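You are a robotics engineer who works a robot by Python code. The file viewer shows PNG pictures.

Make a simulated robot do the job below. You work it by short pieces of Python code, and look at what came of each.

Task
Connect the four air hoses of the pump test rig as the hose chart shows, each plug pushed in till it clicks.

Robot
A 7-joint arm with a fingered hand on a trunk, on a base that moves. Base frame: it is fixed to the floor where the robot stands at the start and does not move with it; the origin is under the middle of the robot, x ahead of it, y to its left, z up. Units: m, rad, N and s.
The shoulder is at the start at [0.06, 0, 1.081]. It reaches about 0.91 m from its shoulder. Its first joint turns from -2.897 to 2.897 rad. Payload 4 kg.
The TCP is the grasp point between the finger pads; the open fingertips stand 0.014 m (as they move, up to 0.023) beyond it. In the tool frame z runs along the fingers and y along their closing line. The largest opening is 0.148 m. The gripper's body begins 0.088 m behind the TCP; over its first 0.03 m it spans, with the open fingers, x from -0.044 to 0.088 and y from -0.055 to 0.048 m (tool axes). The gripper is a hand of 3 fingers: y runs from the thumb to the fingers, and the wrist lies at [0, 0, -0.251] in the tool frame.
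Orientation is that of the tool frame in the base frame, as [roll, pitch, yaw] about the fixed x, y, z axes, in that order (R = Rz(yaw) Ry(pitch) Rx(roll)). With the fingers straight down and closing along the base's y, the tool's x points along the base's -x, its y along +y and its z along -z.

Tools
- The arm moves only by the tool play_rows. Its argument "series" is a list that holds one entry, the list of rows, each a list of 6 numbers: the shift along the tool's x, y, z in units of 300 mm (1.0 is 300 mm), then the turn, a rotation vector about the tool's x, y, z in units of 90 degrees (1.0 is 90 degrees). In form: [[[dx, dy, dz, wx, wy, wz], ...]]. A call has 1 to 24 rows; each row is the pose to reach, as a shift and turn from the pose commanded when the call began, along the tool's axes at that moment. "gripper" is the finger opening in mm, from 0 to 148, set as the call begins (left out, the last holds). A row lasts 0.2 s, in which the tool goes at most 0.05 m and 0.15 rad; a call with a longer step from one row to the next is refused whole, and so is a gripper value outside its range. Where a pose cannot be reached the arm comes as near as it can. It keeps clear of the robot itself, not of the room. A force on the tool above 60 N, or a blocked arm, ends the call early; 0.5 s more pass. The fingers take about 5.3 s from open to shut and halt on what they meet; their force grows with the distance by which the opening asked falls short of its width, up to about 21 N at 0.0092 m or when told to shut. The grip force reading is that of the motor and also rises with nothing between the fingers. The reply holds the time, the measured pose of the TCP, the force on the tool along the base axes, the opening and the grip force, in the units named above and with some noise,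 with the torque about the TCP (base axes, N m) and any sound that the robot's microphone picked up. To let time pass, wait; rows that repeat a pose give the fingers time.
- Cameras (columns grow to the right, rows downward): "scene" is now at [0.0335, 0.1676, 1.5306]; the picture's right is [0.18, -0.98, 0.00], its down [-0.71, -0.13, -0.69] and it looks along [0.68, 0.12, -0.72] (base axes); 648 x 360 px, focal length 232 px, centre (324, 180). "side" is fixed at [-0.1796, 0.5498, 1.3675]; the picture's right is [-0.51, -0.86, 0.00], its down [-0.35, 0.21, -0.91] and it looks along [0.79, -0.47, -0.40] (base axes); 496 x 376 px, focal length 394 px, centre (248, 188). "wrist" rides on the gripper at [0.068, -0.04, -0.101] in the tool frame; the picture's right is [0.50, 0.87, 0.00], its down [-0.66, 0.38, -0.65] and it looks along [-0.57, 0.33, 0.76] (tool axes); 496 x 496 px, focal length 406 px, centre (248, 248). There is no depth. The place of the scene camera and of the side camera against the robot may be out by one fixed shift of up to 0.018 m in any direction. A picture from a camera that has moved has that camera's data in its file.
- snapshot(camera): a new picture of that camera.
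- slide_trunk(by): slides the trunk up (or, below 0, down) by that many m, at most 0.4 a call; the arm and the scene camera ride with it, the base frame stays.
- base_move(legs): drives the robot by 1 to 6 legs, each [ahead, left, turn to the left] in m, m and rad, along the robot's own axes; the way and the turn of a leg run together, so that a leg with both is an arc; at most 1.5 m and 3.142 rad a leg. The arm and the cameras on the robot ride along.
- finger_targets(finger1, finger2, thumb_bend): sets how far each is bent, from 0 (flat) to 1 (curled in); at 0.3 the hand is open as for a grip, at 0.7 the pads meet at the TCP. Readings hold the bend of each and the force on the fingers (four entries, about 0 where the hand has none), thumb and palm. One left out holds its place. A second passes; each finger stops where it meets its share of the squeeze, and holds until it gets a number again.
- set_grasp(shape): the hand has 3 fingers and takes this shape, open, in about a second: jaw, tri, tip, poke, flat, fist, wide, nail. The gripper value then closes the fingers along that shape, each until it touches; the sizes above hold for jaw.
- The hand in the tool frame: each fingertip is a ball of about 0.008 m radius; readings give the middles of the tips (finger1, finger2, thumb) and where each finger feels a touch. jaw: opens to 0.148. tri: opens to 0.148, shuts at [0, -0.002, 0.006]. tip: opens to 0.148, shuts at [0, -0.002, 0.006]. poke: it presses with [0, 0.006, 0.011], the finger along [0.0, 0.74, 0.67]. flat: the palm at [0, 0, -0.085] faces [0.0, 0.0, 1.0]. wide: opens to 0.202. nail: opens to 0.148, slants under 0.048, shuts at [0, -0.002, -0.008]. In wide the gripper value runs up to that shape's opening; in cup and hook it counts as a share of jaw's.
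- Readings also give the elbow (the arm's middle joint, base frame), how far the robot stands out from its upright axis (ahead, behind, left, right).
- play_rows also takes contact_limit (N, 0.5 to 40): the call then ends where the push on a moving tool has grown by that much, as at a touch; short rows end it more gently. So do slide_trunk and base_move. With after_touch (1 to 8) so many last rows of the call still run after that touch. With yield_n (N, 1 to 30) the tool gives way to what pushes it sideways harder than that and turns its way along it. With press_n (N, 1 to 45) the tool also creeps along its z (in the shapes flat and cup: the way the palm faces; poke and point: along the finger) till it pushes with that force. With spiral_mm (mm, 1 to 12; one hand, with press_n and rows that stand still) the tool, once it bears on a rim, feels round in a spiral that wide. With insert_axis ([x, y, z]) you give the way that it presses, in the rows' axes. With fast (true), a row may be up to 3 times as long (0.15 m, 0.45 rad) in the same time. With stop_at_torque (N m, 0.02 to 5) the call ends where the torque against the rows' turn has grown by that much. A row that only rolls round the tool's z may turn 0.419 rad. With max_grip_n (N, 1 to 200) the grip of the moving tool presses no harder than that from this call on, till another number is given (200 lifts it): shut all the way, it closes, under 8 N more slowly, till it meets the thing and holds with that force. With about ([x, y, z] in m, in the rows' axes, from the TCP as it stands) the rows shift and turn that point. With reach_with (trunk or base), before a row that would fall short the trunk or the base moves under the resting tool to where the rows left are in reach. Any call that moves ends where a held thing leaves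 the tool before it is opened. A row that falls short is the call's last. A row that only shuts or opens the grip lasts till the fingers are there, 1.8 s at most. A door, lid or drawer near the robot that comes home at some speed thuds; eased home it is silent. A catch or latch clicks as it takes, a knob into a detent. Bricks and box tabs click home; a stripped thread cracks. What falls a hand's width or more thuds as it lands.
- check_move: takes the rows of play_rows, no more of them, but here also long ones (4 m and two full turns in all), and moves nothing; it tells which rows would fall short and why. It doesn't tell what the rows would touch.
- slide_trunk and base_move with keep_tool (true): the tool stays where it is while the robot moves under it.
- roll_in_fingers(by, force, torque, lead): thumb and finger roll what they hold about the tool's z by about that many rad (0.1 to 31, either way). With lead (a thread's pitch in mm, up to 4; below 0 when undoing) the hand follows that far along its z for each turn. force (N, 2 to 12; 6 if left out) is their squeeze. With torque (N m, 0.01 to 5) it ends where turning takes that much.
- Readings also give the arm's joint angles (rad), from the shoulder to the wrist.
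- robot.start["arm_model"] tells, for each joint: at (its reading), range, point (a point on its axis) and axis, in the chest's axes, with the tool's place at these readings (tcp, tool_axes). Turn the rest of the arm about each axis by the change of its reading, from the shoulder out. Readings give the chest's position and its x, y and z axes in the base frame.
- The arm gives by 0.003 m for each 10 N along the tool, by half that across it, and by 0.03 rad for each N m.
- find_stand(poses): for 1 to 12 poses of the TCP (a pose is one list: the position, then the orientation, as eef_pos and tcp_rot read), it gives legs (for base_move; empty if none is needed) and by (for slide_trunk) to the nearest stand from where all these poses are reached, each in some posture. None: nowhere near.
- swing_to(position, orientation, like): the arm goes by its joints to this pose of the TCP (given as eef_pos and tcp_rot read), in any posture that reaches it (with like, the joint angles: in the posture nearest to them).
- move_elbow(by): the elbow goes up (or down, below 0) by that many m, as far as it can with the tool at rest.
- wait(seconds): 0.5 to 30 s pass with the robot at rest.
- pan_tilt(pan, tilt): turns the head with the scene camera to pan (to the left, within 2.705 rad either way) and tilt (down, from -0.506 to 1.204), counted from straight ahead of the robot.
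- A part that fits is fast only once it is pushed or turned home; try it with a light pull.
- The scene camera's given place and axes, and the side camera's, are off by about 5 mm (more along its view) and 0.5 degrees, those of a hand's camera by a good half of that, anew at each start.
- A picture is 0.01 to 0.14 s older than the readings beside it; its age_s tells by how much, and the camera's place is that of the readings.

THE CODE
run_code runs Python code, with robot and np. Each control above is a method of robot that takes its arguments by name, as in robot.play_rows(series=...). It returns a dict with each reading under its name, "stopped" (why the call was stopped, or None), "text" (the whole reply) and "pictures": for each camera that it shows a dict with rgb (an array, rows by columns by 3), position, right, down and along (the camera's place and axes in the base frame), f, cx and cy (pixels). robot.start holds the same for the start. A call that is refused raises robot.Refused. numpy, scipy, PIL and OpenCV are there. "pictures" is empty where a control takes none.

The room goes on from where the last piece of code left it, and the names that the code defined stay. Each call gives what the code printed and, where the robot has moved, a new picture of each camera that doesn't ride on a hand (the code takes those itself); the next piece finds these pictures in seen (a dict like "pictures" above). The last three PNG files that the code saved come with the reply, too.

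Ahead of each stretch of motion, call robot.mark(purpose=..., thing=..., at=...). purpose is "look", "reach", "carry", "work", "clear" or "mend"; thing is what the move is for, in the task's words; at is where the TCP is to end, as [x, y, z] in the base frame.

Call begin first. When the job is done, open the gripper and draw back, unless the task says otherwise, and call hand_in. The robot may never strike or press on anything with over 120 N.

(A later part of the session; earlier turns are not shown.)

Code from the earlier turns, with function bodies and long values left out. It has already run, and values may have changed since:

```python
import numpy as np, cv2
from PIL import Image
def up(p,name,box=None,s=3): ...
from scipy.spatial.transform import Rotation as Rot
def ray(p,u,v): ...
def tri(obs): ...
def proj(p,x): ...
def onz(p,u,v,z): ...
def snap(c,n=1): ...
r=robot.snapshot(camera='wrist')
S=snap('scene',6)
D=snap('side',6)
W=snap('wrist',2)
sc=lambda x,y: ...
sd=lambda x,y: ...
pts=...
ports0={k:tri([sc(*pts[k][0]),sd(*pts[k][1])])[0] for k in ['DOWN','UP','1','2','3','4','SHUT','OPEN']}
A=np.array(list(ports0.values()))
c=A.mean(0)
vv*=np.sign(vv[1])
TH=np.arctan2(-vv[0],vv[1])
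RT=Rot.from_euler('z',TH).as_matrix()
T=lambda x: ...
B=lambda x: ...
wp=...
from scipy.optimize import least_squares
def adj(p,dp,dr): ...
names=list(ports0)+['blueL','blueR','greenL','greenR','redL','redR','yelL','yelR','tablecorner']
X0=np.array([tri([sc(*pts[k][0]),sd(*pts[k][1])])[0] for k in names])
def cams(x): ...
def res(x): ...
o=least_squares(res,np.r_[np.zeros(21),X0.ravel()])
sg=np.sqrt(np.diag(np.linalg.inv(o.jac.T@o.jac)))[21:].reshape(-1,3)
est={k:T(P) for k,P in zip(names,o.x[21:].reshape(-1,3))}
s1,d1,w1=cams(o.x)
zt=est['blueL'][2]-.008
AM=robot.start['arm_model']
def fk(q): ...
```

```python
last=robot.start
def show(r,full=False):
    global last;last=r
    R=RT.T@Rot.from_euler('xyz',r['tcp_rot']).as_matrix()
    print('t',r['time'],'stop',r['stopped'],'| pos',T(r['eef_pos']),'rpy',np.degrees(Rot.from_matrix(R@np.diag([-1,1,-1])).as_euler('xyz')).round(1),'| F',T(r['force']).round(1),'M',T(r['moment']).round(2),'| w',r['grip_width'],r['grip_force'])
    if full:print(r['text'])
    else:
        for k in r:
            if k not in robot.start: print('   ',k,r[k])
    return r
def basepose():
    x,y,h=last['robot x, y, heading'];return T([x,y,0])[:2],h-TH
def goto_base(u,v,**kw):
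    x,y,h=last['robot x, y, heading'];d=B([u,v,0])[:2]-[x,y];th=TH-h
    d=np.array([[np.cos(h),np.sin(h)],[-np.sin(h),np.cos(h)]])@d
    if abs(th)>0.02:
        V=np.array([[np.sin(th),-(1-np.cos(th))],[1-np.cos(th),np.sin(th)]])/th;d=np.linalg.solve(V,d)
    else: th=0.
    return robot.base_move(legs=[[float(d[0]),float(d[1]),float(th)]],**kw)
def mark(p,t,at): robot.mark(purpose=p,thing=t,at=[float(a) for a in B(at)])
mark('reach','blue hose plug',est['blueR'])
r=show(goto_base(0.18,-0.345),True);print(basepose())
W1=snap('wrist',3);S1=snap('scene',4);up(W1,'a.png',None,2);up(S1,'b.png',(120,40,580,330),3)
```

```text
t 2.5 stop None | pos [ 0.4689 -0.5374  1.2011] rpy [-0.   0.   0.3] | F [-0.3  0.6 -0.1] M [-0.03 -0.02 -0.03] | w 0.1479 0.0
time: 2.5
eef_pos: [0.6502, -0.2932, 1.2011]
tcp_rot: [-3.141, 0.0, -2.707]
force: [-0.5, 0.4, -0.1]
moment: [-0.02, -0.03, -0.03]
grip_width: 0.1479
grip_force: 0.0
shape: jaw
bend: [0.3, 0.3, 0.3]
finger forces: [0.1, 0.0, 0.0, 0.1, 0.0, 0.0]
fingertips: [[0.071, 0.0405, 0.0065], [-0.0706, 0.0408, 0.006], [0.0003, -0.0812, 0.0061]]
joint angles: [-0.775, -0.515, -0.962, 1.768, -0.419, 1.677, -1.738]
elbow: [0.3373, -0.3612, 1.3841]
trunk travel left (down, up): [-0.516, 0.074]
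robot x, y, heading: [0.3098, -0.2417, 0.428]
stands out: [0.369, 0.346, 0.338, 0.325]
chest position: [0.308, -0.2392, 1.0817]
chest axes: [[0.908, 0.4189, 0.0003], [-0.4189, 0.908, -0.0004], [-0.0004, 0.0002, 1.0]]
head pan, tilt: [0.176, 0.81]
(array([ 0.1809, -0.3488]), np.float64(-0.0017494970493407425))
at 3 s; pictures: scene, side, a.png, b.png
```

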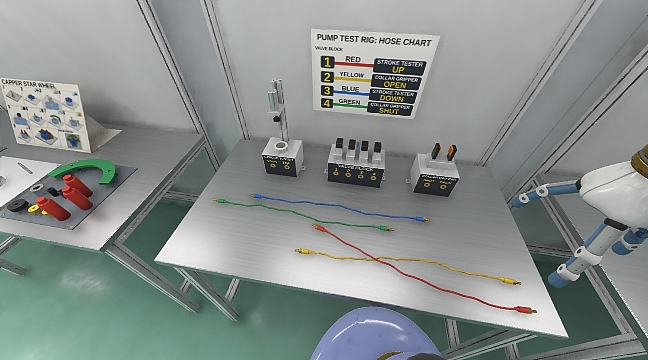

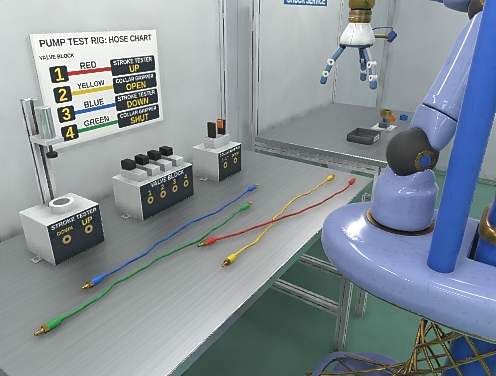

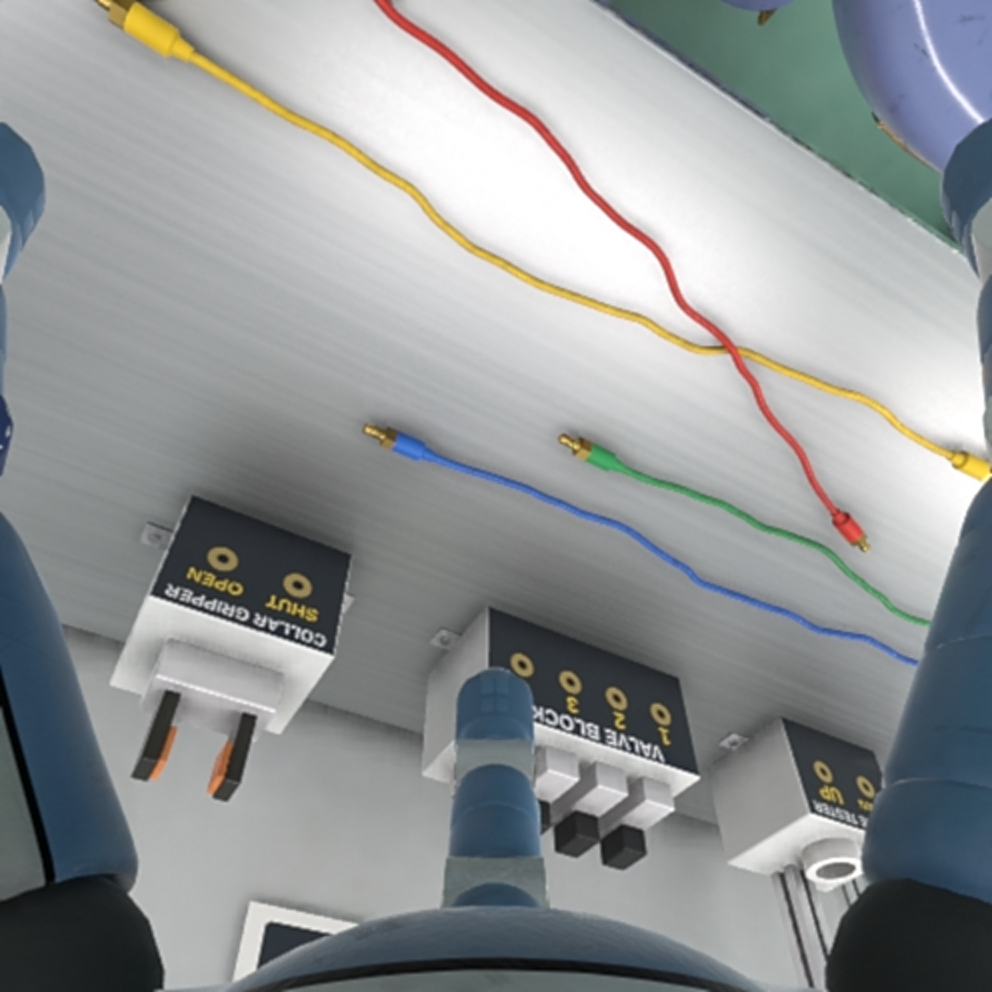

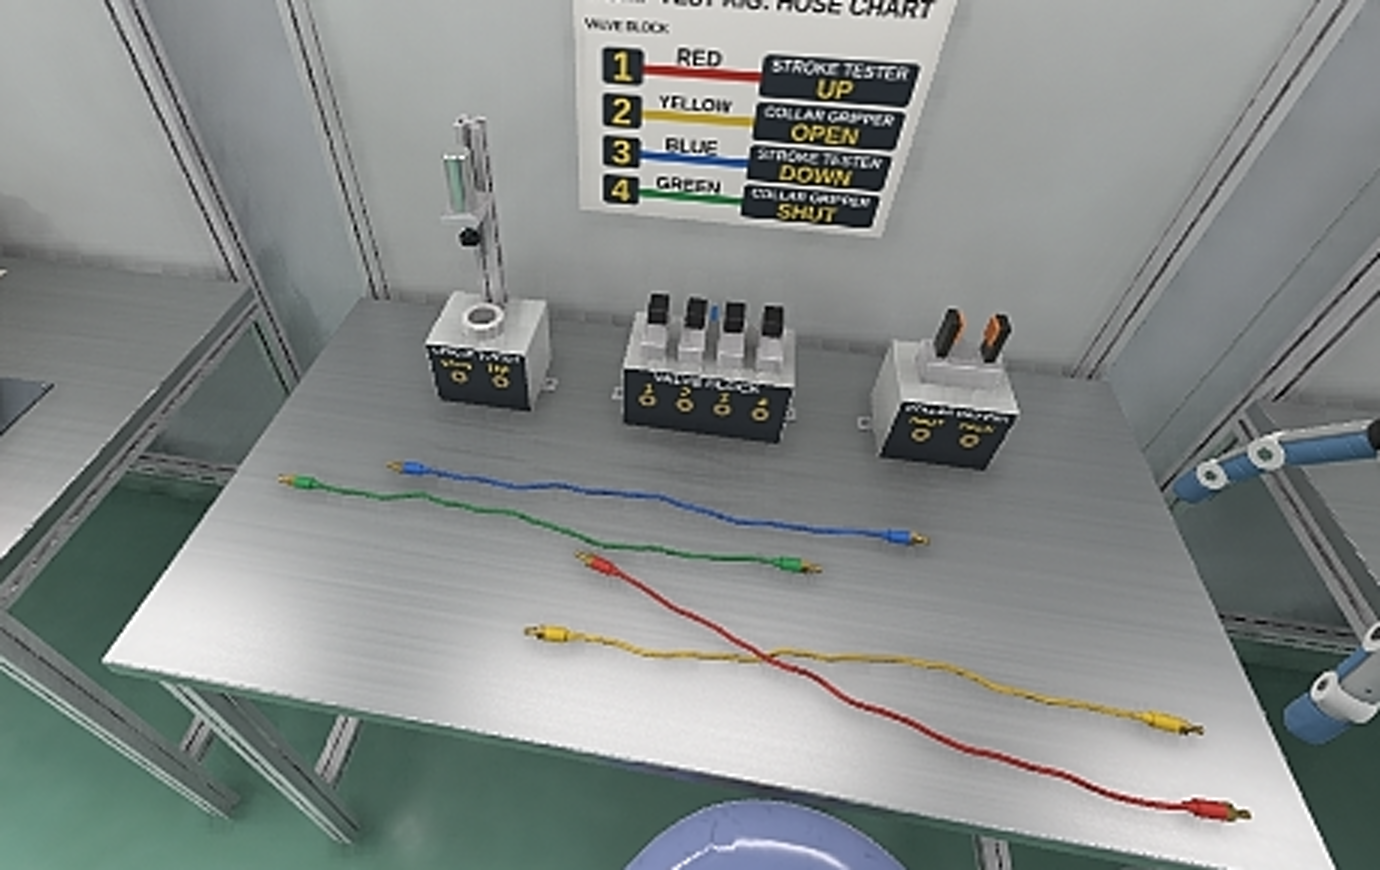

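```python
from scipy.spatial.transform import Slerp
from scipy.interpolate import PchipInterpolator
F0=np.diag([-1.,1,-1])
def RR(yaw,pitch=0,roll=0): return Rot.from_euler('xyz',[roll,pitch,yaw],degrees=True).as_matrix()@F0
def meas(r=None):
    r=r or last
    return T(r['eef_pos']),RT.T@Rot.from_euler('xyz',r['tcp_rot']).as_matrix()
def p6(p,R):
    e=Rot.from_matrix(R@F0).as_euler('xyz',degrees=True);return np.r_[p,e[2],e[1],e[0]]
cmd=p6(*meas())
def mkrows(wps,step=0.035,astep=7.5,n=None,ease=0.5):
    Wp=np.array([cmd]+[np.r_[w,np.zeros(6-len(w))] for w in wps])
    seg=[max(np.linalg.norm(b[:3]-a[:3])/step,np.linalg.norm(b[3:]-a[3:])/astep,1e-3) for a,b in zip(Wp[:-1],Wp[1:])]
    s=np.r_[0,np.cumsum(seg)];f=PchipInterpolator(s,Wp)
    N=n or max(1,int(np.ceil(s[-1])))
    R0=RR(*cmd[3:])
    while True:
        t=np.arange(1,N+1)/N;t=(1-ease)*t+ease*(3*t*t-2*t**3)
        Q=f(t*s[-1]);Qa=np.r_[[cmd],Q]
        ok=all(np.linalg.norm(b[:3]-a[:3])<0.049 and Rot.from_matrix(RR(*a[3:]).T@RR(*b[3:])).magnitude()<0.148 for a,b in zip(Qa[:-1],Qa[1:]))
        if ok:break
        if N<24:N+=1
        elif ease>0.01:ease-=0.1
        else: raise Exception('too long')
    rows=[[float(a) for a in np.r_[R0.T@(q[:3]-cmd[:3])/0.3,Rot.from_matrix(R0.T@RR(*q[3:])).as_rotvec()/(np.pi/2)]] for q in Q]
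    return rows,Wp[-1]
def move(*wps,step=0.035,astep=7.5,n=None,hold=0,ease=0.5,full=False,**kw):
    global cmd
    rows,end=mkrows(wps,step,astep,n,ease);rows+= [rows[-1]]*hold
    r=robot.play_rows(series=[rows],**kw);show(r,full)
    cmd=end.copy()
    if r['stopped'] or 'press_n' in kw or 'yield_n' in kw: cmd=p6(*meas())
    return r
def check(*wps,**kw): print(robot.check_move(series=[mkrows(wps,**kw)[0]])['text'])
a=T(onz(w1,242/2,663/2,0.821));b=T(onz(w1,300/2,666/2,0.821));print(a,b)
a=T(onz(W1,365/2,428/2,0.821));b=T(onz(W1,432/2,456/2,0.821));print(a,b,np.degrees(np.arctan2(*(a-b)[1::-1])))
check([0.66,-0.48,1.01,-50],[0.753,-0.448,0.875,-88])
mark('reach','blue hose plug',[0.753,-0.448,0.829])
r=move([0.66,-0.48,1.01,-50],gripper=40,full=True);print(r['pictures'].keys())
W2=snap('wrist',3);W2['r']=last;up(W2,'a.png',None,2)
r=move([0.753,-0.448,0.875,-88],step=0.025,full=True)
W3=snap('wrist',3);W3['r']=last;up(W3,'b.png',None,2)
```

```text
[ 0.7538 -0.4824  0.821 ] [ 0.7534 -0.4273  0.821 ]
[ 0.7501 -0.4834  0.821 ] [ 0.7486 -0.4292  0.821 ] -88.36400918658006
every row is in reach
fingertips at the last pose, as now bent (base frame): [[0.876, -0.012, 0.869], [0.939, -0.139, 0.869], [0.798, -0.131, 0.869]]
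t 5.3 stop None | pos [ 0.661  -0.4806  1.0097] rpy [ -0.1  -0.1 -50.2] | F [ 0.1 -0.4  0.1] M [0.01 0.   0.  ] | w 0.0392 0.1
time: 5.3
eef_pos: [0.8011, -0.1615, 1.0097]
tcp_rot: [-3.14, 0.002, 2.695]
force: [0.2, -0.3, 0.1]
moment: [0.01, 0.01, 0.0]
grip_width: 0.0392
grip_force: 0.1
shape: jaw
bend: [0.6, 0.59, 0.59]
finger forces: [0.0, 0.0, 0.0, 0.0, 0.0, 0.0]
fingertips: [[0.0242, 0.0138, 0.0061], [-0.0243, 0.0136, 0.0054], [-0.0004, -0.0278, 0.0064]]
joint angles: [-2.046, -0.513, -2.105, 1.765, -0.485, 1.145, -0.599]
elbow: [0.5248, -0.3024, 1.3656]
joints allow a turn about the tool's z of: [3.84, -2.793]
trunk travel left (down, up): [-0.516, 0.074]
robot x, y, heading: [0.3095, -0.2415, 0.427]
stands out: [0.545, 0.347, 0.338, 0.324]
chest position: [0.3083, -0.2392, 1.0816]
chest axes: [[0.9082, 0.4185, -0.0002], [-0.4185, 0.9082, 0.0001], [0.0002, 0.0, 1.0]]
head pan, tilt: [0.176, 0.81]
dict_keys([])
t 7.2 stop None | pos [ 0.7525 -0.4501  0.8741] rpy [ -0.2   0.3 -88.3] | F [-0.8  0.6  0. ] M [0. 0. 0.] | w 0.0395 0.0
time: 7.2
eef_pos: [0.8716, -0.0956, 0.8741]
tcp_rot: [-3.138, -0.005, 2.03]
force: [-1.0, 0.2, 0.0]
moment: [0.0, 0.0, 0.0]
grip_width: 0.0395
grip_force: 0.0
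shape: jaw
bend: [0.59, 0.59, 0.59]
finger forces: [0.0, 0.0, 0.0, 0.0, 0.0, 0.0]
fingertips: [[0.0242, 0.0138, 0.0061], [-0.0243, 0.0136, 0.0054], [-0.0004, -0.0278, 0.0064]]
joint angles: [-2.349, -0.965, -2.199, 1.543, -0.845, 1.087, 0.332]
elbow: [0.6444, -0.2862, 1.2557]
joints allow a turn about the tool's z of: [2.793, -3.491]
trunk travel left (down, up): [-0.516, 0.074]
robot x, y, heading: [0.3094, -0.2415, 0.427]
stands out: [0.622, 0.347, 0.338, 0.324]
chest position: [0.3081, -0.2392, 1.0822]
chest axes: [[0.9082, 0.4185, 0.0], [-0.4185, 0.9082, 0.0], [0.0, 0.0, 1.0]]
head pan, tilt: [0.176, 0.81]
at 7 s; pictures: scene, side, a.png, b.png
```

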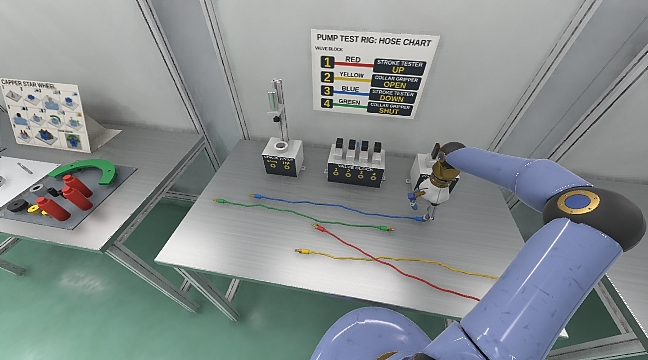

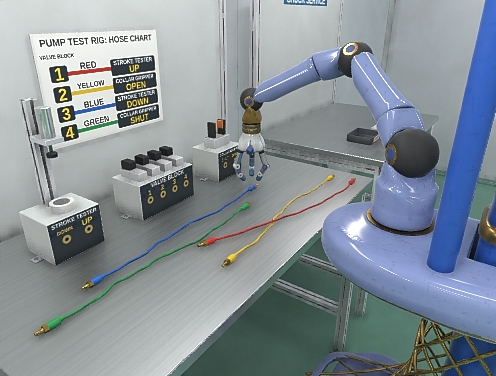

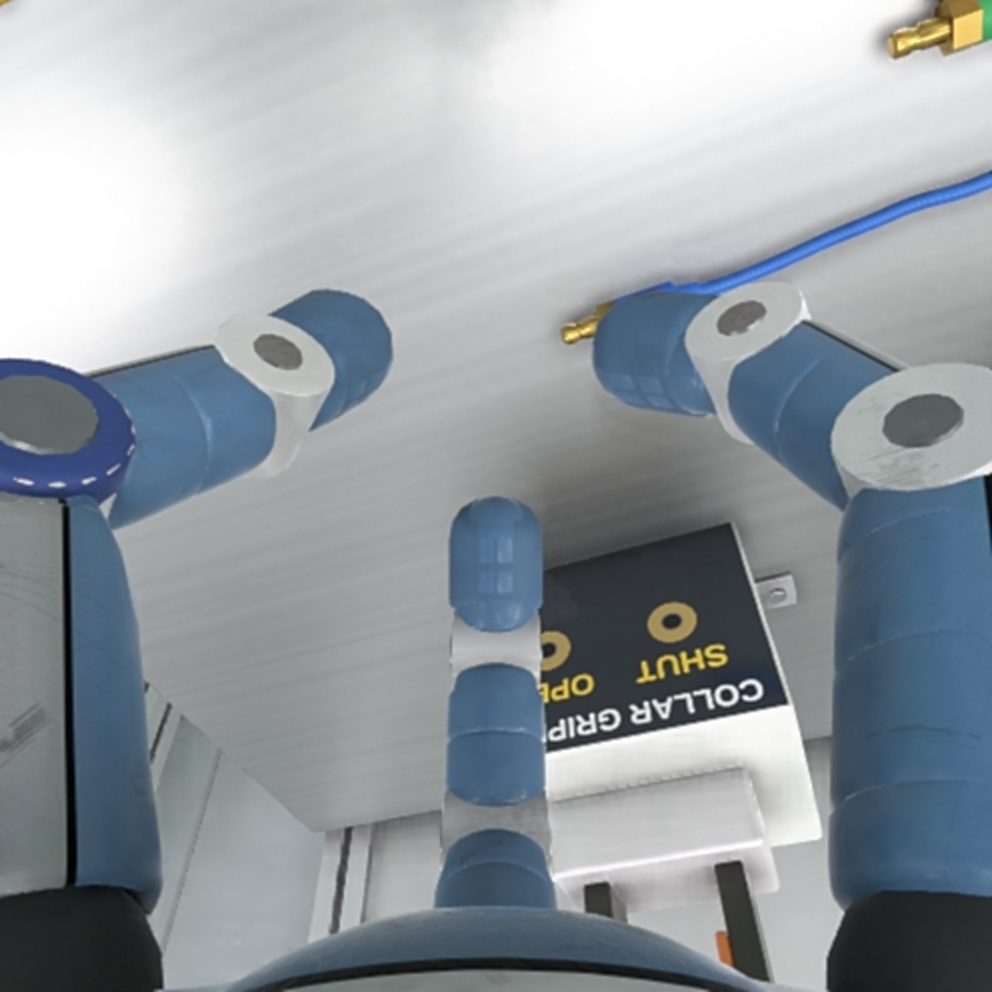

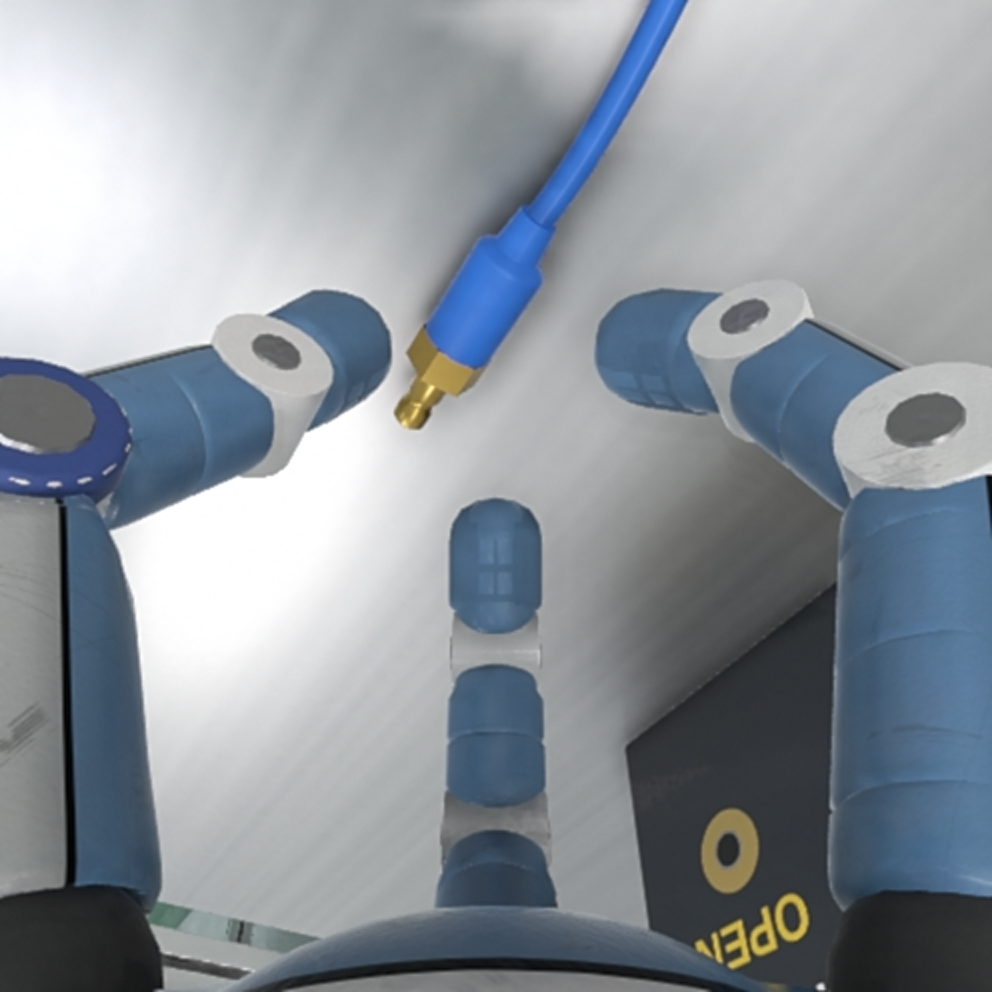

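```python
def zoom(p,name,box,s=8,marks=()):
    im=cv2.resize(p['rgb'][box[1]:box[3],box[0]:box[2]],None,fx=s,fy=s,interpolation=cv2.INTER_CUBIC).copy()
    for x in range((box[0]+9)//10*10,box[2],10):
        cv2.line(im,((x-box[0])*s,0),((x-box[0])*s,8),(255,0,0),1);cv2.putText(im,str(x),((x-box[0])*s-12,20),0,0.4,(255,0,0),1)
    for y in range((box[1]+9)//10*10,box[3],10):
        cv2.line(im,(0,(y-box[1])*s),(8,(y-box[1])*s),(255,0,0),1);cv2.putText(im,str(y),(10,(y-box[1])*s+4),0,0.4,(255,0,0),1)
    for m in marks:
        m=np.atleast_2d(m);q=((m-box[:2])*s).round().astype(np.int32)
        if len(q)==1: cv2.drawMarker(im,tuple(int(a) for a in q[0]),(255,0,255),0,12,1)
        else: cv2.polylines(im,[q],False,(255,0,255),1,cv2.LINE_AA)
    Image.fromarray(im).save(name)
p_,R_=meas()
def circ(c,r): return np.array(c)+r*np.c_[np.cos(np.linspace(0,2*np.pi,40)),np.sin(np.linspace(0,2*np.pi,40))]
mk=[]
for f in last['fingertips']:
    X=B(p_+R_@f);mk.append(circ(proj(W3,X),405.5*.008/((X-W3['position'])@W3['along'])))
zoom(W3,'a.png',(180,90,300,225),8);zoom(W3,'b.png',(130,130,370,330),5,mk);zoom(W2,'c.png',(250,130,400,350),5)
for w in (W2,W3):
    p,R=meas(w['r']);print(R.T@(T(w['position'])-p),[R.T@T(w[k]) for k in('right','down','along')])
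for i in range(4):
    w=snap('wrist');print(w['position'],w['along'])
```

```text
[ 0.0679 -0.0413 -0.1001] [array([ 0.4995,  0.8664, -0.0015]), array([-0.6551,  0.3766, -0.655 ]), array([-0.5668,  0.3281,  0.7556])]
[ 0.0694 -0.0402 -0.1026] [array([0.4999, 0.8661, 0.002 ]), array([-0.6551,  0.3796, -0.6533]), array([-0.5664,  0.3253,  0.7572])]
[ 0.8054 -0.0515  0.9772] [ 0.5385 -0.3614 -0.7612]
[ 0.8054 -0.0515  0.9772] [ 0.5385 -0.3614 -0.7612]
[ 0.8054 -0.0515  0.9772] [ 0.5385 -0.3614 -0.7612]
[ 0.8054 -0.0515  0.9772] [ 0.5385 -0.3614 -0.7612]
at 7 s; pictures: a.png, b.png, c.png
```

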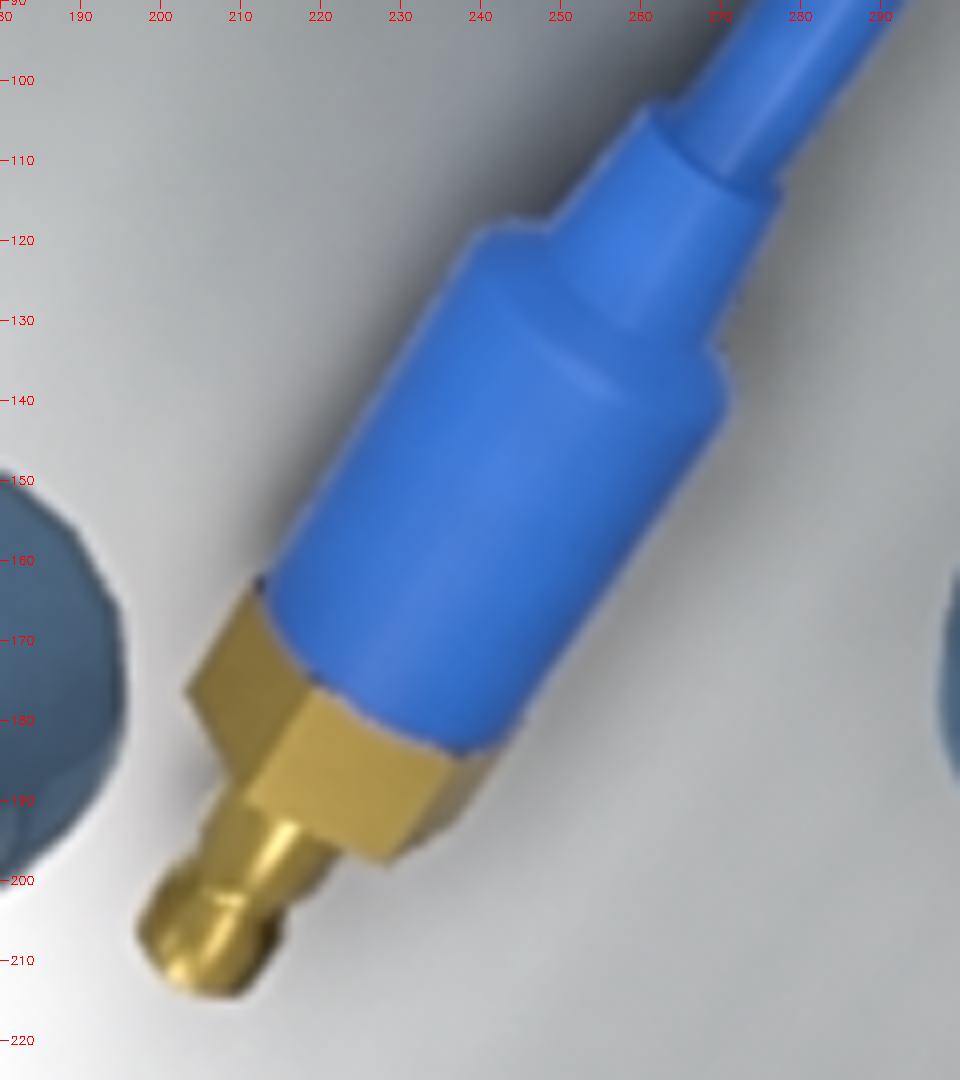

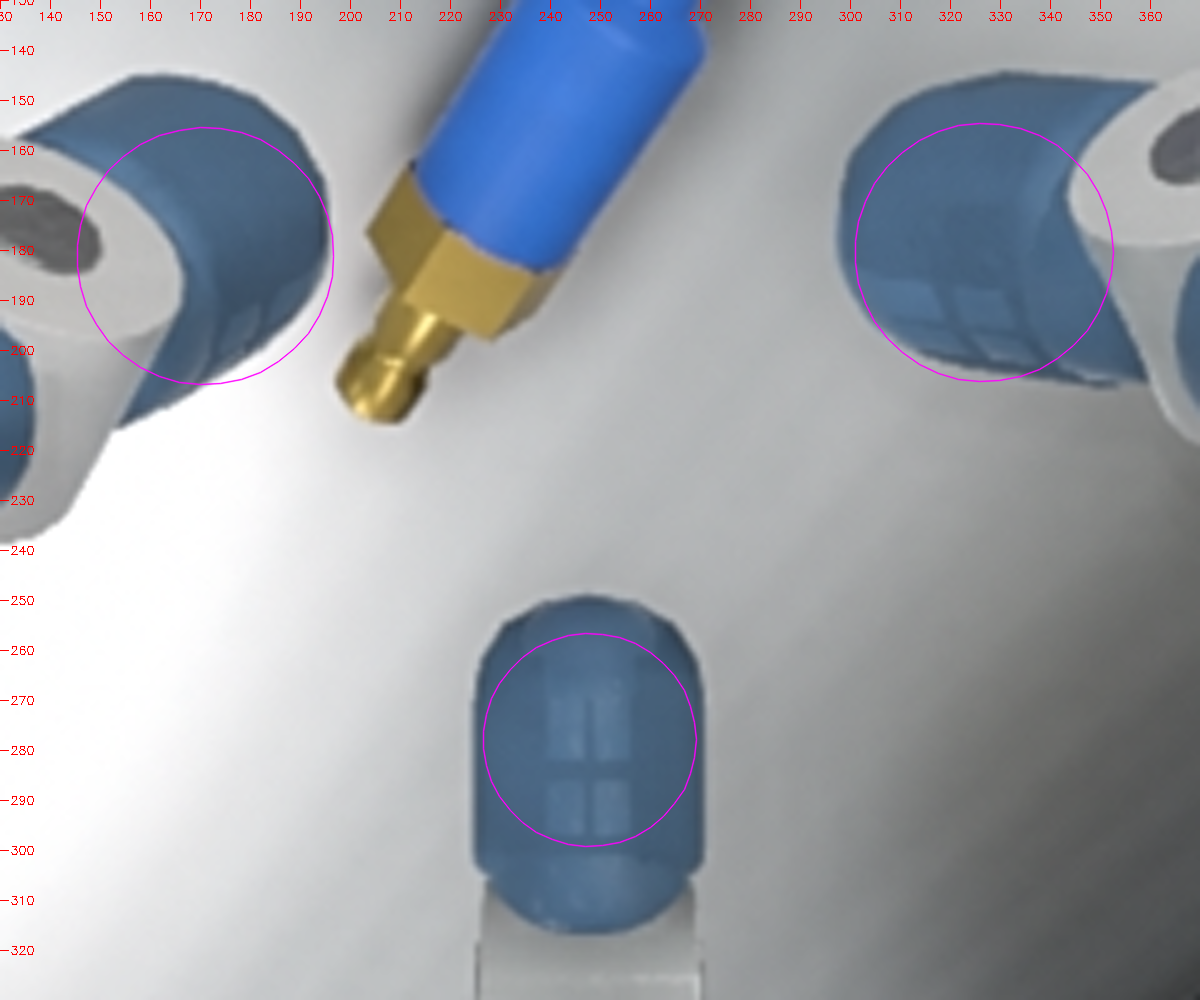

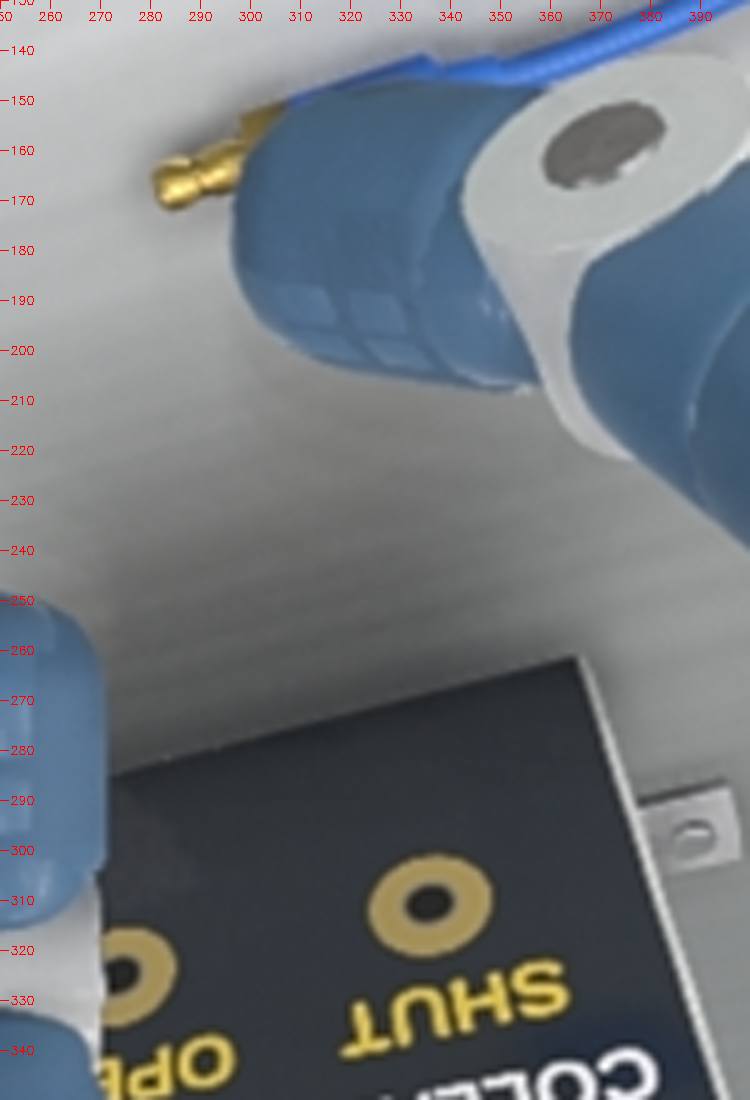

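```python
import time
def toT(p):
    q=dict(p)
    for k in('position','right','down','along'):q[k]=T(p[k])
    return q
def cadj(p,x):
    C=np.c_[p['right'],p['down'],p['along']];q=dict(p);q['position']=p['position']+C@x[:3]
    C=C@Rot.from_rotvec(x[3:6]).as_matrix();q['right'],q['down'],q['along']=C.T
    return q
def ring(p,u,v,rad):
    s=6;x0,y0=int(u-rad-3),int(v-rad-3);n=int(2*rad+7)
    im=cv2.resize(p['rgb'][y0:y0+n,x0:x0+n].astype(np.float32),None,fx=s,fy=s,interpolation=cv2.INTER_CUBIC)
    g=im[...,0]+im[...,1];m=((g>(np.percentile(g,10)+np.percentile(g,88))/2)).astype(np.uint8)
    cs=cv2.findContours(m,cv2.RETR_EXTERNAL,cv2.CHAIN_APPROX_NONE)[0]
    c=max(cs,key=lambda c:cv2.pointPolygonTest(c,((u-x0)*s,(v-y0)*s),True))
    e=cv2.fitEllipse(c);return np.array([x0+(e[0][0]+.5)/s,y0+(e[0][1]+.5)/s]),np.array(e[1])/s
views={'W':('w',toT(W)),'W1':('w',toT(W1)),'W2':('w',toT(W2)),'W3':('w',toT(W3)),'S':('s',toT(S)),'S1':('s',toT(S1)),'D':('d',toT(D))}
OBS=[]
for k in ports0:
    OBS+=[('S',k,sc(*pts[k][0])[1:],.4),('D',k,sd(*pts[k][1])[1:],.4)]
    if k in wp:OBS.append(('W',k,np.array(wp[k])/2,.5))
for k,q in zip(ports0,[(459,376),(501,381),(647,400),(684,404),(722,409),(760,414),(921,434),(969,440)]):OBS.append(('S1',k,np.array(q)/3+[120,40],.4))
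for k,q in {'UP':(823,772),'1':(660,714),'2':(616,698),'3':(570,682),'4':(521,665),'SHUT':(297,585),'OPEN':(222,559)}.items():OBS.append(('W1',k,np.array(q)/2,.4))
print(ring(W2,336,311,12),ring(W3,365,425.5,21))
OBS+=[('W2','SHUT',(336,311),.6),('W2','OPEN',(273.4,325.2),.8),('W3','OPEN',(364.8,425.2),.4),
('W','btip',(121,331.5),.7),('W1','btip',(182.5,214.2),.6),('W2','btip',(282,167.8),.8),('W3','btip',(204.5,209),1.),
('W','gtip',(188,314),.7),('W1','gtip',(280,219),.7),('W2','gtip',(445.5,23.5),1),
('W','CGbr',(85.5,365.5),.6),('W1','CGbr',(96,248),.6),('W3','CGbr',(313,373),.6),
('W','CGbl',(150,368.5),.6),('W1','CGbl',(175,277),.6),('W2','CGbl',(365.5,261.4),.8)]
def ba(show_=True):
    global CAL,PT
    nm=sorted({o[1] for o in OBS})
    X0=np.array([tri([(views[o[0]][1],*o[2]) for o in OBS if o[1]==k])[0] for k in nm])
    ix={'w':0,'s':6,'d':12};ip=[nm.index(k) for k in ports0]
    def res(x):
        X=x[18:].reshape(-1,3);V={n:cadj(p,x[ix[t]:ix[t]+6]) for n,(t,p) in views.items()}
        r=[(proj(V[n],X[nm.index(k)])-np.array(uv))/s for n,k,uv,s in OBS]
        return np.r_[np.ravel(r),(X[ip,2]-X[ip,2].mean())/.0002,x[:18]/np.repeat([.003,.005,.01,.008,.01,.008],3)]
    o=least_squares(res,np.r_[np.zeros(18),X0.ravel()]);sg=np.sqrt(np.diag(np.linalg.inv(o.jac.T@o.jac)))
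    CAL={t:o.x[i:i+6] for t,i in ix.items()};PT=dict(zip(nm,o.x[18:].reshape(-1,3)))
    print('cost',o.cost,len(o.fun)-len(o.x),CAL,sg[:6])
    if show_:
        for (k,P),s in zip(PT.items(),sg[18:].reshape(-1,3)):print(k,P,s)
ba()
def cal(p,t='w'): return cadj(toT(p),CAL[t])
w=cal(W3);z=PT['btip'][2]
for n,a,b in [('sleeve end',(261,103),(278,115)),('sleeve base',(249,119),(268.5,133)),('body rear',(239.5,120),(271,141.5)),('body front',(213,162),(243.5,182.5)),('hex front',(203,176.5),(237,192.5)),('nipple',(197.5,204),(214,210))]:
    a=onz(w,*a,z);b=onz(w,*b,z);print(n,(a+b)/2,np.linalg.norm(a-b),np.linalg.norm((a+b)/2-PT['btip']))
```

```text
(array([336.0941, 311.1841]), array([19.4403, 24.7442])) (array([364.9789, 425.4647]), array([28.258 , 42.2737]))
cost 23.404846281353294 78 {'w': array([-0.0004, -0.0024, -0.0033, -0.0053,  0.001 ,  0.0032]), 's': array([ 0.0111,  0.0109, -0.0011,  0.0098,  0.0039, -0.0014]), 'd': array([ 0.0092,  0.0012,  0.0065, -0.0006,  0.0017, -0.0033])} [0.0009 0.002  0.0022 0.001  0.0013 0.0014]
1 [ 0.88   -0.1214  0.8694] [0.001  0.001  0.0029]
2 [ 0.8797 -0.1714  0.8694] [0.001  0.0009 0.0029]
3 [ 0.8801 -0.2213  0.8694] [0.001  0.001  0.0029]
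4 [ 0.8806 -0.2716  0.8694] [0.0009 0.0009 0.0029]
CGbl [ 0.8806 -0.4395  0.8175] [0.0027 0.0008 0.0039]
CGbr [ 0.8831 -0.5745  0.8163] [0.0011 0.0011 0.0031]
DOWN [0.8793 0.1445 0.8694] [0.0017 0.0013 0.0029]
OPEN [ 0.8828 -0.5371  0.8695] [0.0008 0.0008 0.0029]
SHUT [ 0.8809 -0.4774  0.8694] [0.0008 0.0007 0.0029]
UP [0.8791 0.0843 0.8694] [0.0012 0.0012 0.0029]
btip [ 0.7489 -0.4844  0.8219] [0.0008 0.0007 0.003 ]
gtip [ 0.6844 -0.357   0.8239] [0.0012 0.0009 0.0034]
sleeve end [ 0.7483 -0.428   0.8219] 0.008359756629920919 0.05642235944767132
sleeve base [ 0.7485 -0.4361  0.8219] 0.009942132559870021 0.04831078444643378
body rear [ 0.7485 -0.4386  0.8219] 0.01590860320784028 0.0458512591970432
body front [ 0.7486 -0.461   0.8219] 0.016567011357984496 0.023401389705025716
hex front [ 0.7486 -0.4684  0.8219] 0.01704581030790358 0.0160696030978945
nipple [ 0.7487 -0.4826  0.8219] 0.008227513947941795 0.0018633997836683814
at 7 s; pictures: none, as the robot has not moved
```

```python
C0=np.array([[0.5,0.866,0],[-0.6552,0.3783,-0.654],[-0.5664,0.327,0.7565]]).T
u_,_,v_=np.linalg.svd(C0);C0=u_@v_;c0=np.array([0.0683,-0.0395,-0.1015])
def tcp_of(p):
    q=toT(p);C=np.c_[q['right'],q['down'],q['along']];u_,_,v_=np.linalg.svd(C@C0.T);R=u_@v_
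    return q['position']-R@c0,R
for x in (W,W1,W2,W3):print(p6(*tcp_of(x)))
print(p6(*meas(robot.start)))
WT=cadj(dict(position=c0,right=C0[:,0],down=C0[:,1],along=C0[:,2],f=405.5,cx=248,cy=248),CAL['w'])
def onplane(p,u,v,n,d):
    o,dd=ray(p,u,v);n=np.array(n);return o+dd*(d-o@n)/(dd@n)
for n,uv,xo in [('tip',(169,174),0),('dip',(138,175.5),.009),('pip',(17.5,206),.0105)]:
    print(n,onplane(WT,*uv,[1,0,0],xo))
e1=np.array([.866,.5,0]);n1=np.array([.5,-.866,0])
for n,uv,xo in [('tip',(325,174),0),('dip',(372.5,158),.009),('pip',(463,210),.0105)]:
    x=onplane(WT,*uv,n1,xo);print(n,x@e1,x[2])
D3=snap('side',6);S3=snap('scene',6)
p_,R_=tcp_of(W3);d=cal(D3,'d')
zoom(D3,'a.png',(215,80,295,200),9,[proj(d,p_+R_@f) for f in last['fingertips']]);zoom(S3,'b.png',(390,140,480,235),10)
```

```text
[  0.1802  -0.294    1.2008 -24.6141   0.0033   0.0452]
[ 0.4681 -0.5371  1.2004  0.2175  0.045   0.0078]
[  0.66    -0.482    1.0084 -50.2465  -0.1369   0.0213]
[  0.7516  -0.449    0.8751 -88.3206   0.2817  -0.3322]
[  0.1801  -0.2939   1.2007 -24.5889   0.       0.034 ]
tip [ 0.     -0.0297  0.0118]
dip [ 0.009  -0.0389 -0.0097]
pip [ 0.0105 -0.0575 -0.0384]
tip 0.028597107591441132 0.012485351437657291
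dip 0.043415725127797705 -0.0048267044072672766
pip 0.05424244278591299 -0.03790829704069611
at 7 s; pictures: a.png, b.png
```

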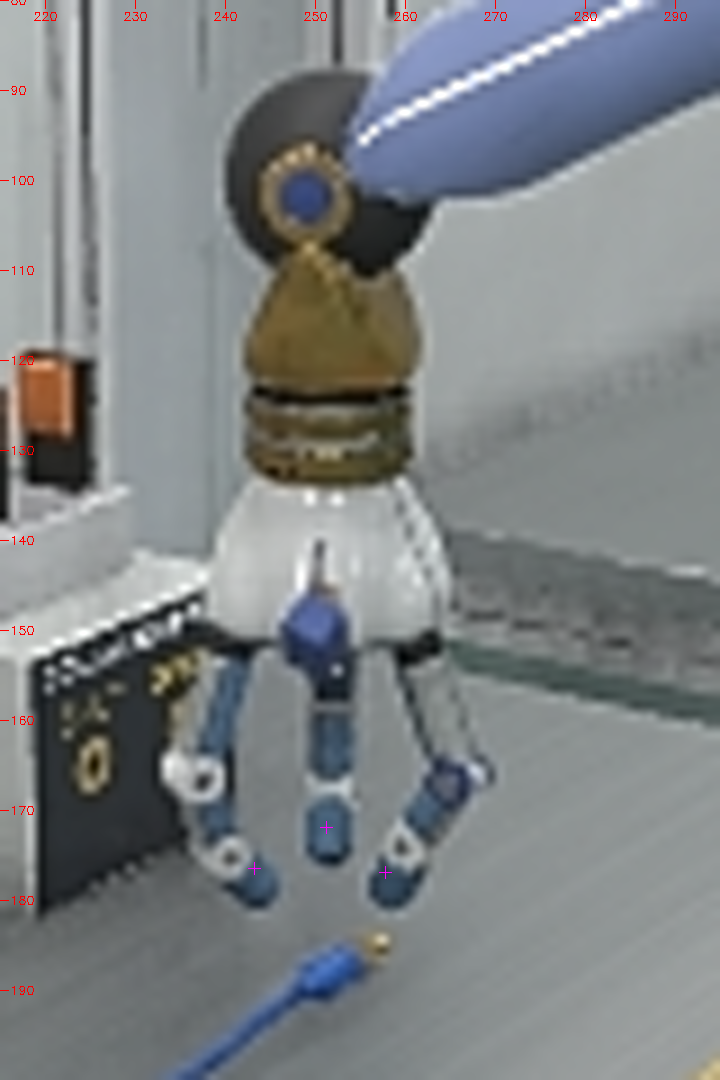

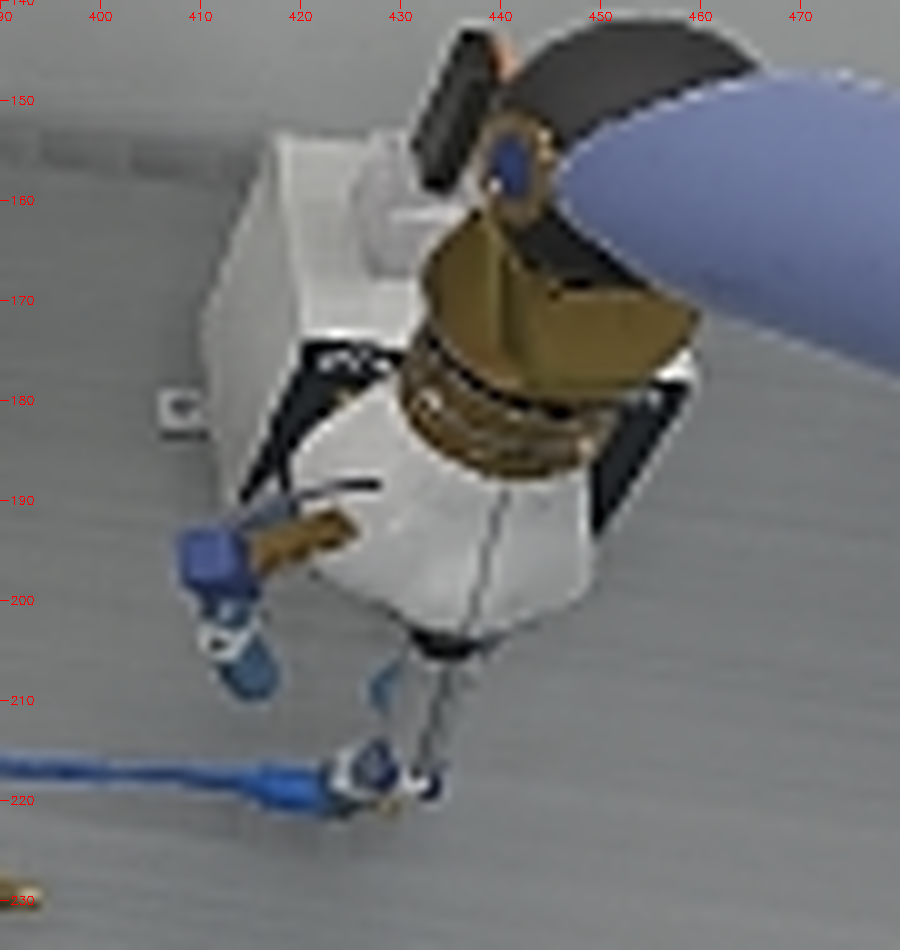

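```python
E1=np.array([np.sqrt(3)/2,.5,0]);G=-0.0095*E1+[0,0,0.006]
def RR(psi,phi=0,spin=0): return Rot.from_euler('ZYZ',[psi,-phi,spin-150],degrees=True).as_matrix()@F0
def tcp_pose(q): R=RR(*q[3:6]);return np.array(q[:3])-R@G,R
def mkrows(wps,step=0.035,astep=7.5,n=None,ease=0.5):
    Wp=np.array([cmd]+[np.r_[w,np.zeros(6-len(w))] for w in wps])
    ang=lambda a,b:np.degrees(Rot.from_matrix(RR(*a[3:]).T@RR(*b[3:])).magnitude())
    seg=[max(np.linalg.norm(b[:3]-a[:3])/step,ang(a,b)/astep,1e-3) for a,b in zip(Wp[:-1],Wp[1:])]
    s=np.r_[0,np.cumsum(seg)];f=PchipInterpolator(s,Wp)
    N=n or min(24,max(1,int(np.ceil(s[-1]))))
    p0,R0=tcp_pose(cmd)
    while True:
        t=np.arange(1,N+1)/N;t=(1-ease)*t+ease*(3*t*t-2*t**3)
        Q=[(p0,R0)]+[tcp_pose(q) for q in f(t*s[-1])]
        if all(np.linalg.norm(b[0]-a[0])<0.049 and Rot.from_matrix(a[1].T@b[1]).magnitude()<0.148 for a,b in zip(Q[:-1],Q[1:])):break
        if N<24:N+=1
        elif ease>0.01:ease-=0.1
        else: raise Exception('too long')
    return [[float(a) for a in np.r_[R0.T@(p-p0)/0.3,Rot.from_matrix(R0.T@R).as_rotvec()/(np.pi/2)]] for p,R in Q[1:]],Wp[-1]
R_=RR(-89,0,151);cmd=np.r_[np.array([0.753,-0.448,0.875])+R_@G,-89,0,151];print(cmd,np.abs(R_-meas()[1]).max())
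rng=np.array(AM['range'])
def ik(q6,stand,q0,zc=1.082):
    p,R=tcp_pose(q6);p=p-[stand[0],stand[1],zc]
    def f(q):
        a,b,ps=fk(q);m=(q-rng.mean(1))/(np.ptp(rng,axis=1)/2)
        return np.r_[(a-p)*100,Rot.from_matrix(b.T@R).as_rotvec()*30,0.3*m**5,0.6*(0.35-ps[3][2])]
    o=least_squares(f,np.clip(q0,rng[:,0]+.01,rng[:,1]-.01),bounds=rng.T);return o.x,np.linalg.norm(o.fun[:6])
tg={'blueR':[.749,-.443,.825,-89],'3':[.855,-.221,.873,0],'greenR':[.685,-.316,.825,-90],'SHUT':[.855,-.477,.873,0],'greenL':[.69,.05,.825,90],'blueL':[.74,.165,.825,85],'DOWN':[.855,.145,.873,0],'redL':[.64,-.108,.825,65],'redR':[.51,-.4,.825,-100],'yelL':[.55,-.075,.825,90],'yelR':[.57,-.62,.825,-100],'OPEN':[.855,-.537,.873,0]}
for st in [(0.18,-0.347),(0.14,-0.18)]:
    print(st)
    for k,q in tg.items():
        print('  ',k,*[np.round(a,2) for a in ik(q+[50,0],st,[-2.3,-0.9,-2.2,1.5,-0.3,1.0,1.05-np.radians(q[3])])])
check([0.749,-0.425,0.86,-89,50,0])
```

```text
[  0.7485  -0.4564   0.869  -89.       0.     151.    ] 0.005449947306230482
(0.18, -0.347)
   blueR [-2.86 -1.47 -2.04  0.89 -1.8   1.87  3.  ] 11.12
   3 [-2.59 -1.24 -1.95  1.9  -2.35  1.04  2.78] 0.01
   greenR [-2.86 -0.91 -2.49  1.5  -1.    1.37  3.  ] 19.23
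   SHUT [-2.03 -1.18 -2.01  1.89 -2.35  0.54  2.46] 0.01
   greenL [-2.86 -1.35 -2.04  1.65 -0.59  0.34  0.1 ] 0.01
   blueL [-2.86 -1.47 -1.88  1.64 -1.26  0.32  0.74] 9.34
   DOWN [-2.86 -1.47 -1.73  1.76 -2.42  1.03  2.69] 18.79
   redL [-2.46 -1.13 -2.15  2.3   0.05 -0.26 -0.36] 0.0
   redR [-1.45  1.4  -1.19  2.28  0.71  0.83  2.54] 0.0
   yelL [-2.5  -1.13 -2.14  2.32  0.25  0.02 -0.81] 0.0
   yelR [-2.26 -0.7  -2.57  1.88 -1.17  1.07  3.  ] 14.23
   OPEN [-2.01 -1.09 -2.14  1.8   0.8  -0.33 -0.66] 0.0
(0.14, -0.18)
   blueR [-2.72 -1.26 -2.57  1.01 -1.45  1.38  3.  ] 5.63
   3 [-2.29 -1.2  -2.02  1.8  -2.32  0.67  2.56] 0.01
   greenR [-2.86 -1.18 -2.57  1.12 -1.25  1.52  3.  ] 12.01
   SHUT [-2.04 -1.2  -2.2   1.4  -1.15  0.2   1.18] 0.0
   greenL [-2.57 -1.24 -2.18  1.66 -0.04  0.55 -0.58] 0.0
   blueL [-2.86 -1.34 -2.14  1.4  -0.2   0.48 -0.26] 0.01
   DOWN [-2.86 -1.47 -1.76  1.62 -2.38  1.13  2.62] 6.77
   redL [-2.07 -1.1  -2.2   2.13  0.29  0.22 -0.86] 0.0
   redR [-2.28 -0.53 -2.57  2.06 -1.05  0.98  3.  ] 16.05
   yelL [-2.09 -1.1  -2.19  2.18  0.01  0.48 -0.86] 0.0
   yelR [-2.17 -1.03 -2.57  1.45 -1.49  1.14  3.  ] 7.37
   OPEN [-2.03 -1.26 -2.22  1.19 -0.56  0.29  0.54] 0.0
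would fall short: row 19, 20, 21, 22, 23, 24 (row 19: joint 1, 7 at its end (1 is at the shoulder); short by 0.003 m and 0.07 rad; another posture of the arm reaches the last pose; with reach_with the robot looks for a place from which the rows are in reach)
fingertips at the last pose, as now bent (base frame): [[0.868, -0.097, 0.888], [0.835, -0.083, 0.857], [0.879, -0.062, 0.856]]
at 7 s; pictures: scene, side
```

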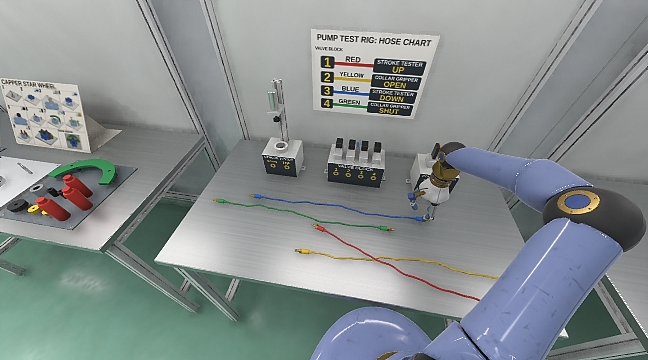

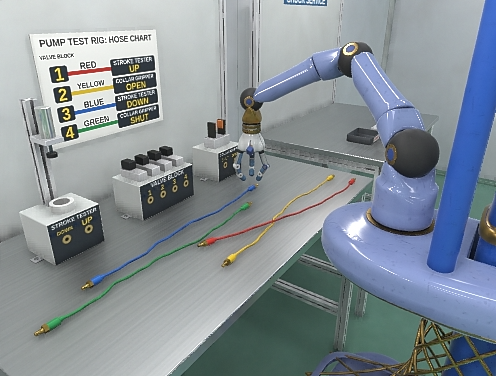

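```python
ET=np.array([0,-1.,0])
def settop(E):
    global G,cmd
    p,R=tcp_pose(cmd);G=-0.0095*E+[0,0,0.006];cmd=np.r_[p+R@G,cmd[3:]]
def look(name=None,n=2):
    time.sleep(0.3);w=snap('wrist',n);w['r']=last
    if name:views[name]=('w',toT(w))
    return w
settop(ET)
tgt=[0.7485,-0.438,0.855,-89.4,50,240]
rows,_=mkrows([tgt]);c=robot.check_move(series=[rows])['text'];print(c)
if c.startswith('every'):
    mark('reach','blue hose plug',[0.7485,-0.444,0.835])
    r=move(tgt,gripper=30,full=True)
    W4=look('W4');up(W4,'a.png',None,2);print(proj(cal(W4),PT['btip']),proj(cal(W4),PT['OPEN']),proj(cal(W4),PT['CGbr']))
```

```text
every row is in reach
fingertips at the last pose, as now bent (base frame): [[0.84, -0.095, 0.851], [0.884, -0.074, 0.851], [0.873, -0.109, 0.884]]
t 10.5 stop None | pos [ 0.7479 -0.4401  0.8678] rpy [-49.8  -0.1   0.3] | F [-0.1 -1.   0.1] M [ 0.02 -0.02  0.  ] | w 0.0298 0.0
time: 10.5
eef_pos: [0.8633, -0.0885, 0.8678]
tcp_rot: [-2.273, 0.002, -2.707]
force: [0.3, -1.0, 0.1]
moment: [0.03, -0.01, 0.0]
grip_width: 0.0298
grip_force: 0.0
shape: jaw
bend: [0.62, 0.62, 0.61]
finger forces: [0.0, 0.1, 0.1, 0.0, 0.0, 0.0]
fingertips: [[0.02, 0.0109, 0.0058], [-0.0201, 0.0114, 0.0062], [0.0002, -0.0231, 0.0057]]
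joint angles: [-2.74, -1.162, -2.224, 1.574, -1.592, 1.696, -0.564]
elbow: [0.6792, -0.1758, 1.1951]
joints allow a turn about the tool's z of: [3.491, -2.443]
trunk travel left (down, up): [-0.516, 0.074]
robot x, y, heading: [0.3095, -0.2415, 0.427]
stands out: [0.626, 0.347, 0.338, 0.324]
chest position: [0.3084, -0.2385, 1.081]
chest axes: [[0.9083, 0.4184, 0.0], [-0.4184, 0.9083, 0.0], [0.0, 0.0001, 1.0]]
head pan, tilt: [0.176, 0.81]
[261.0042 148.8948] [ 41.6487 265.7061] [ 98.2981 213.7786]
at 11 s; pictures: scene, side, a.png
```

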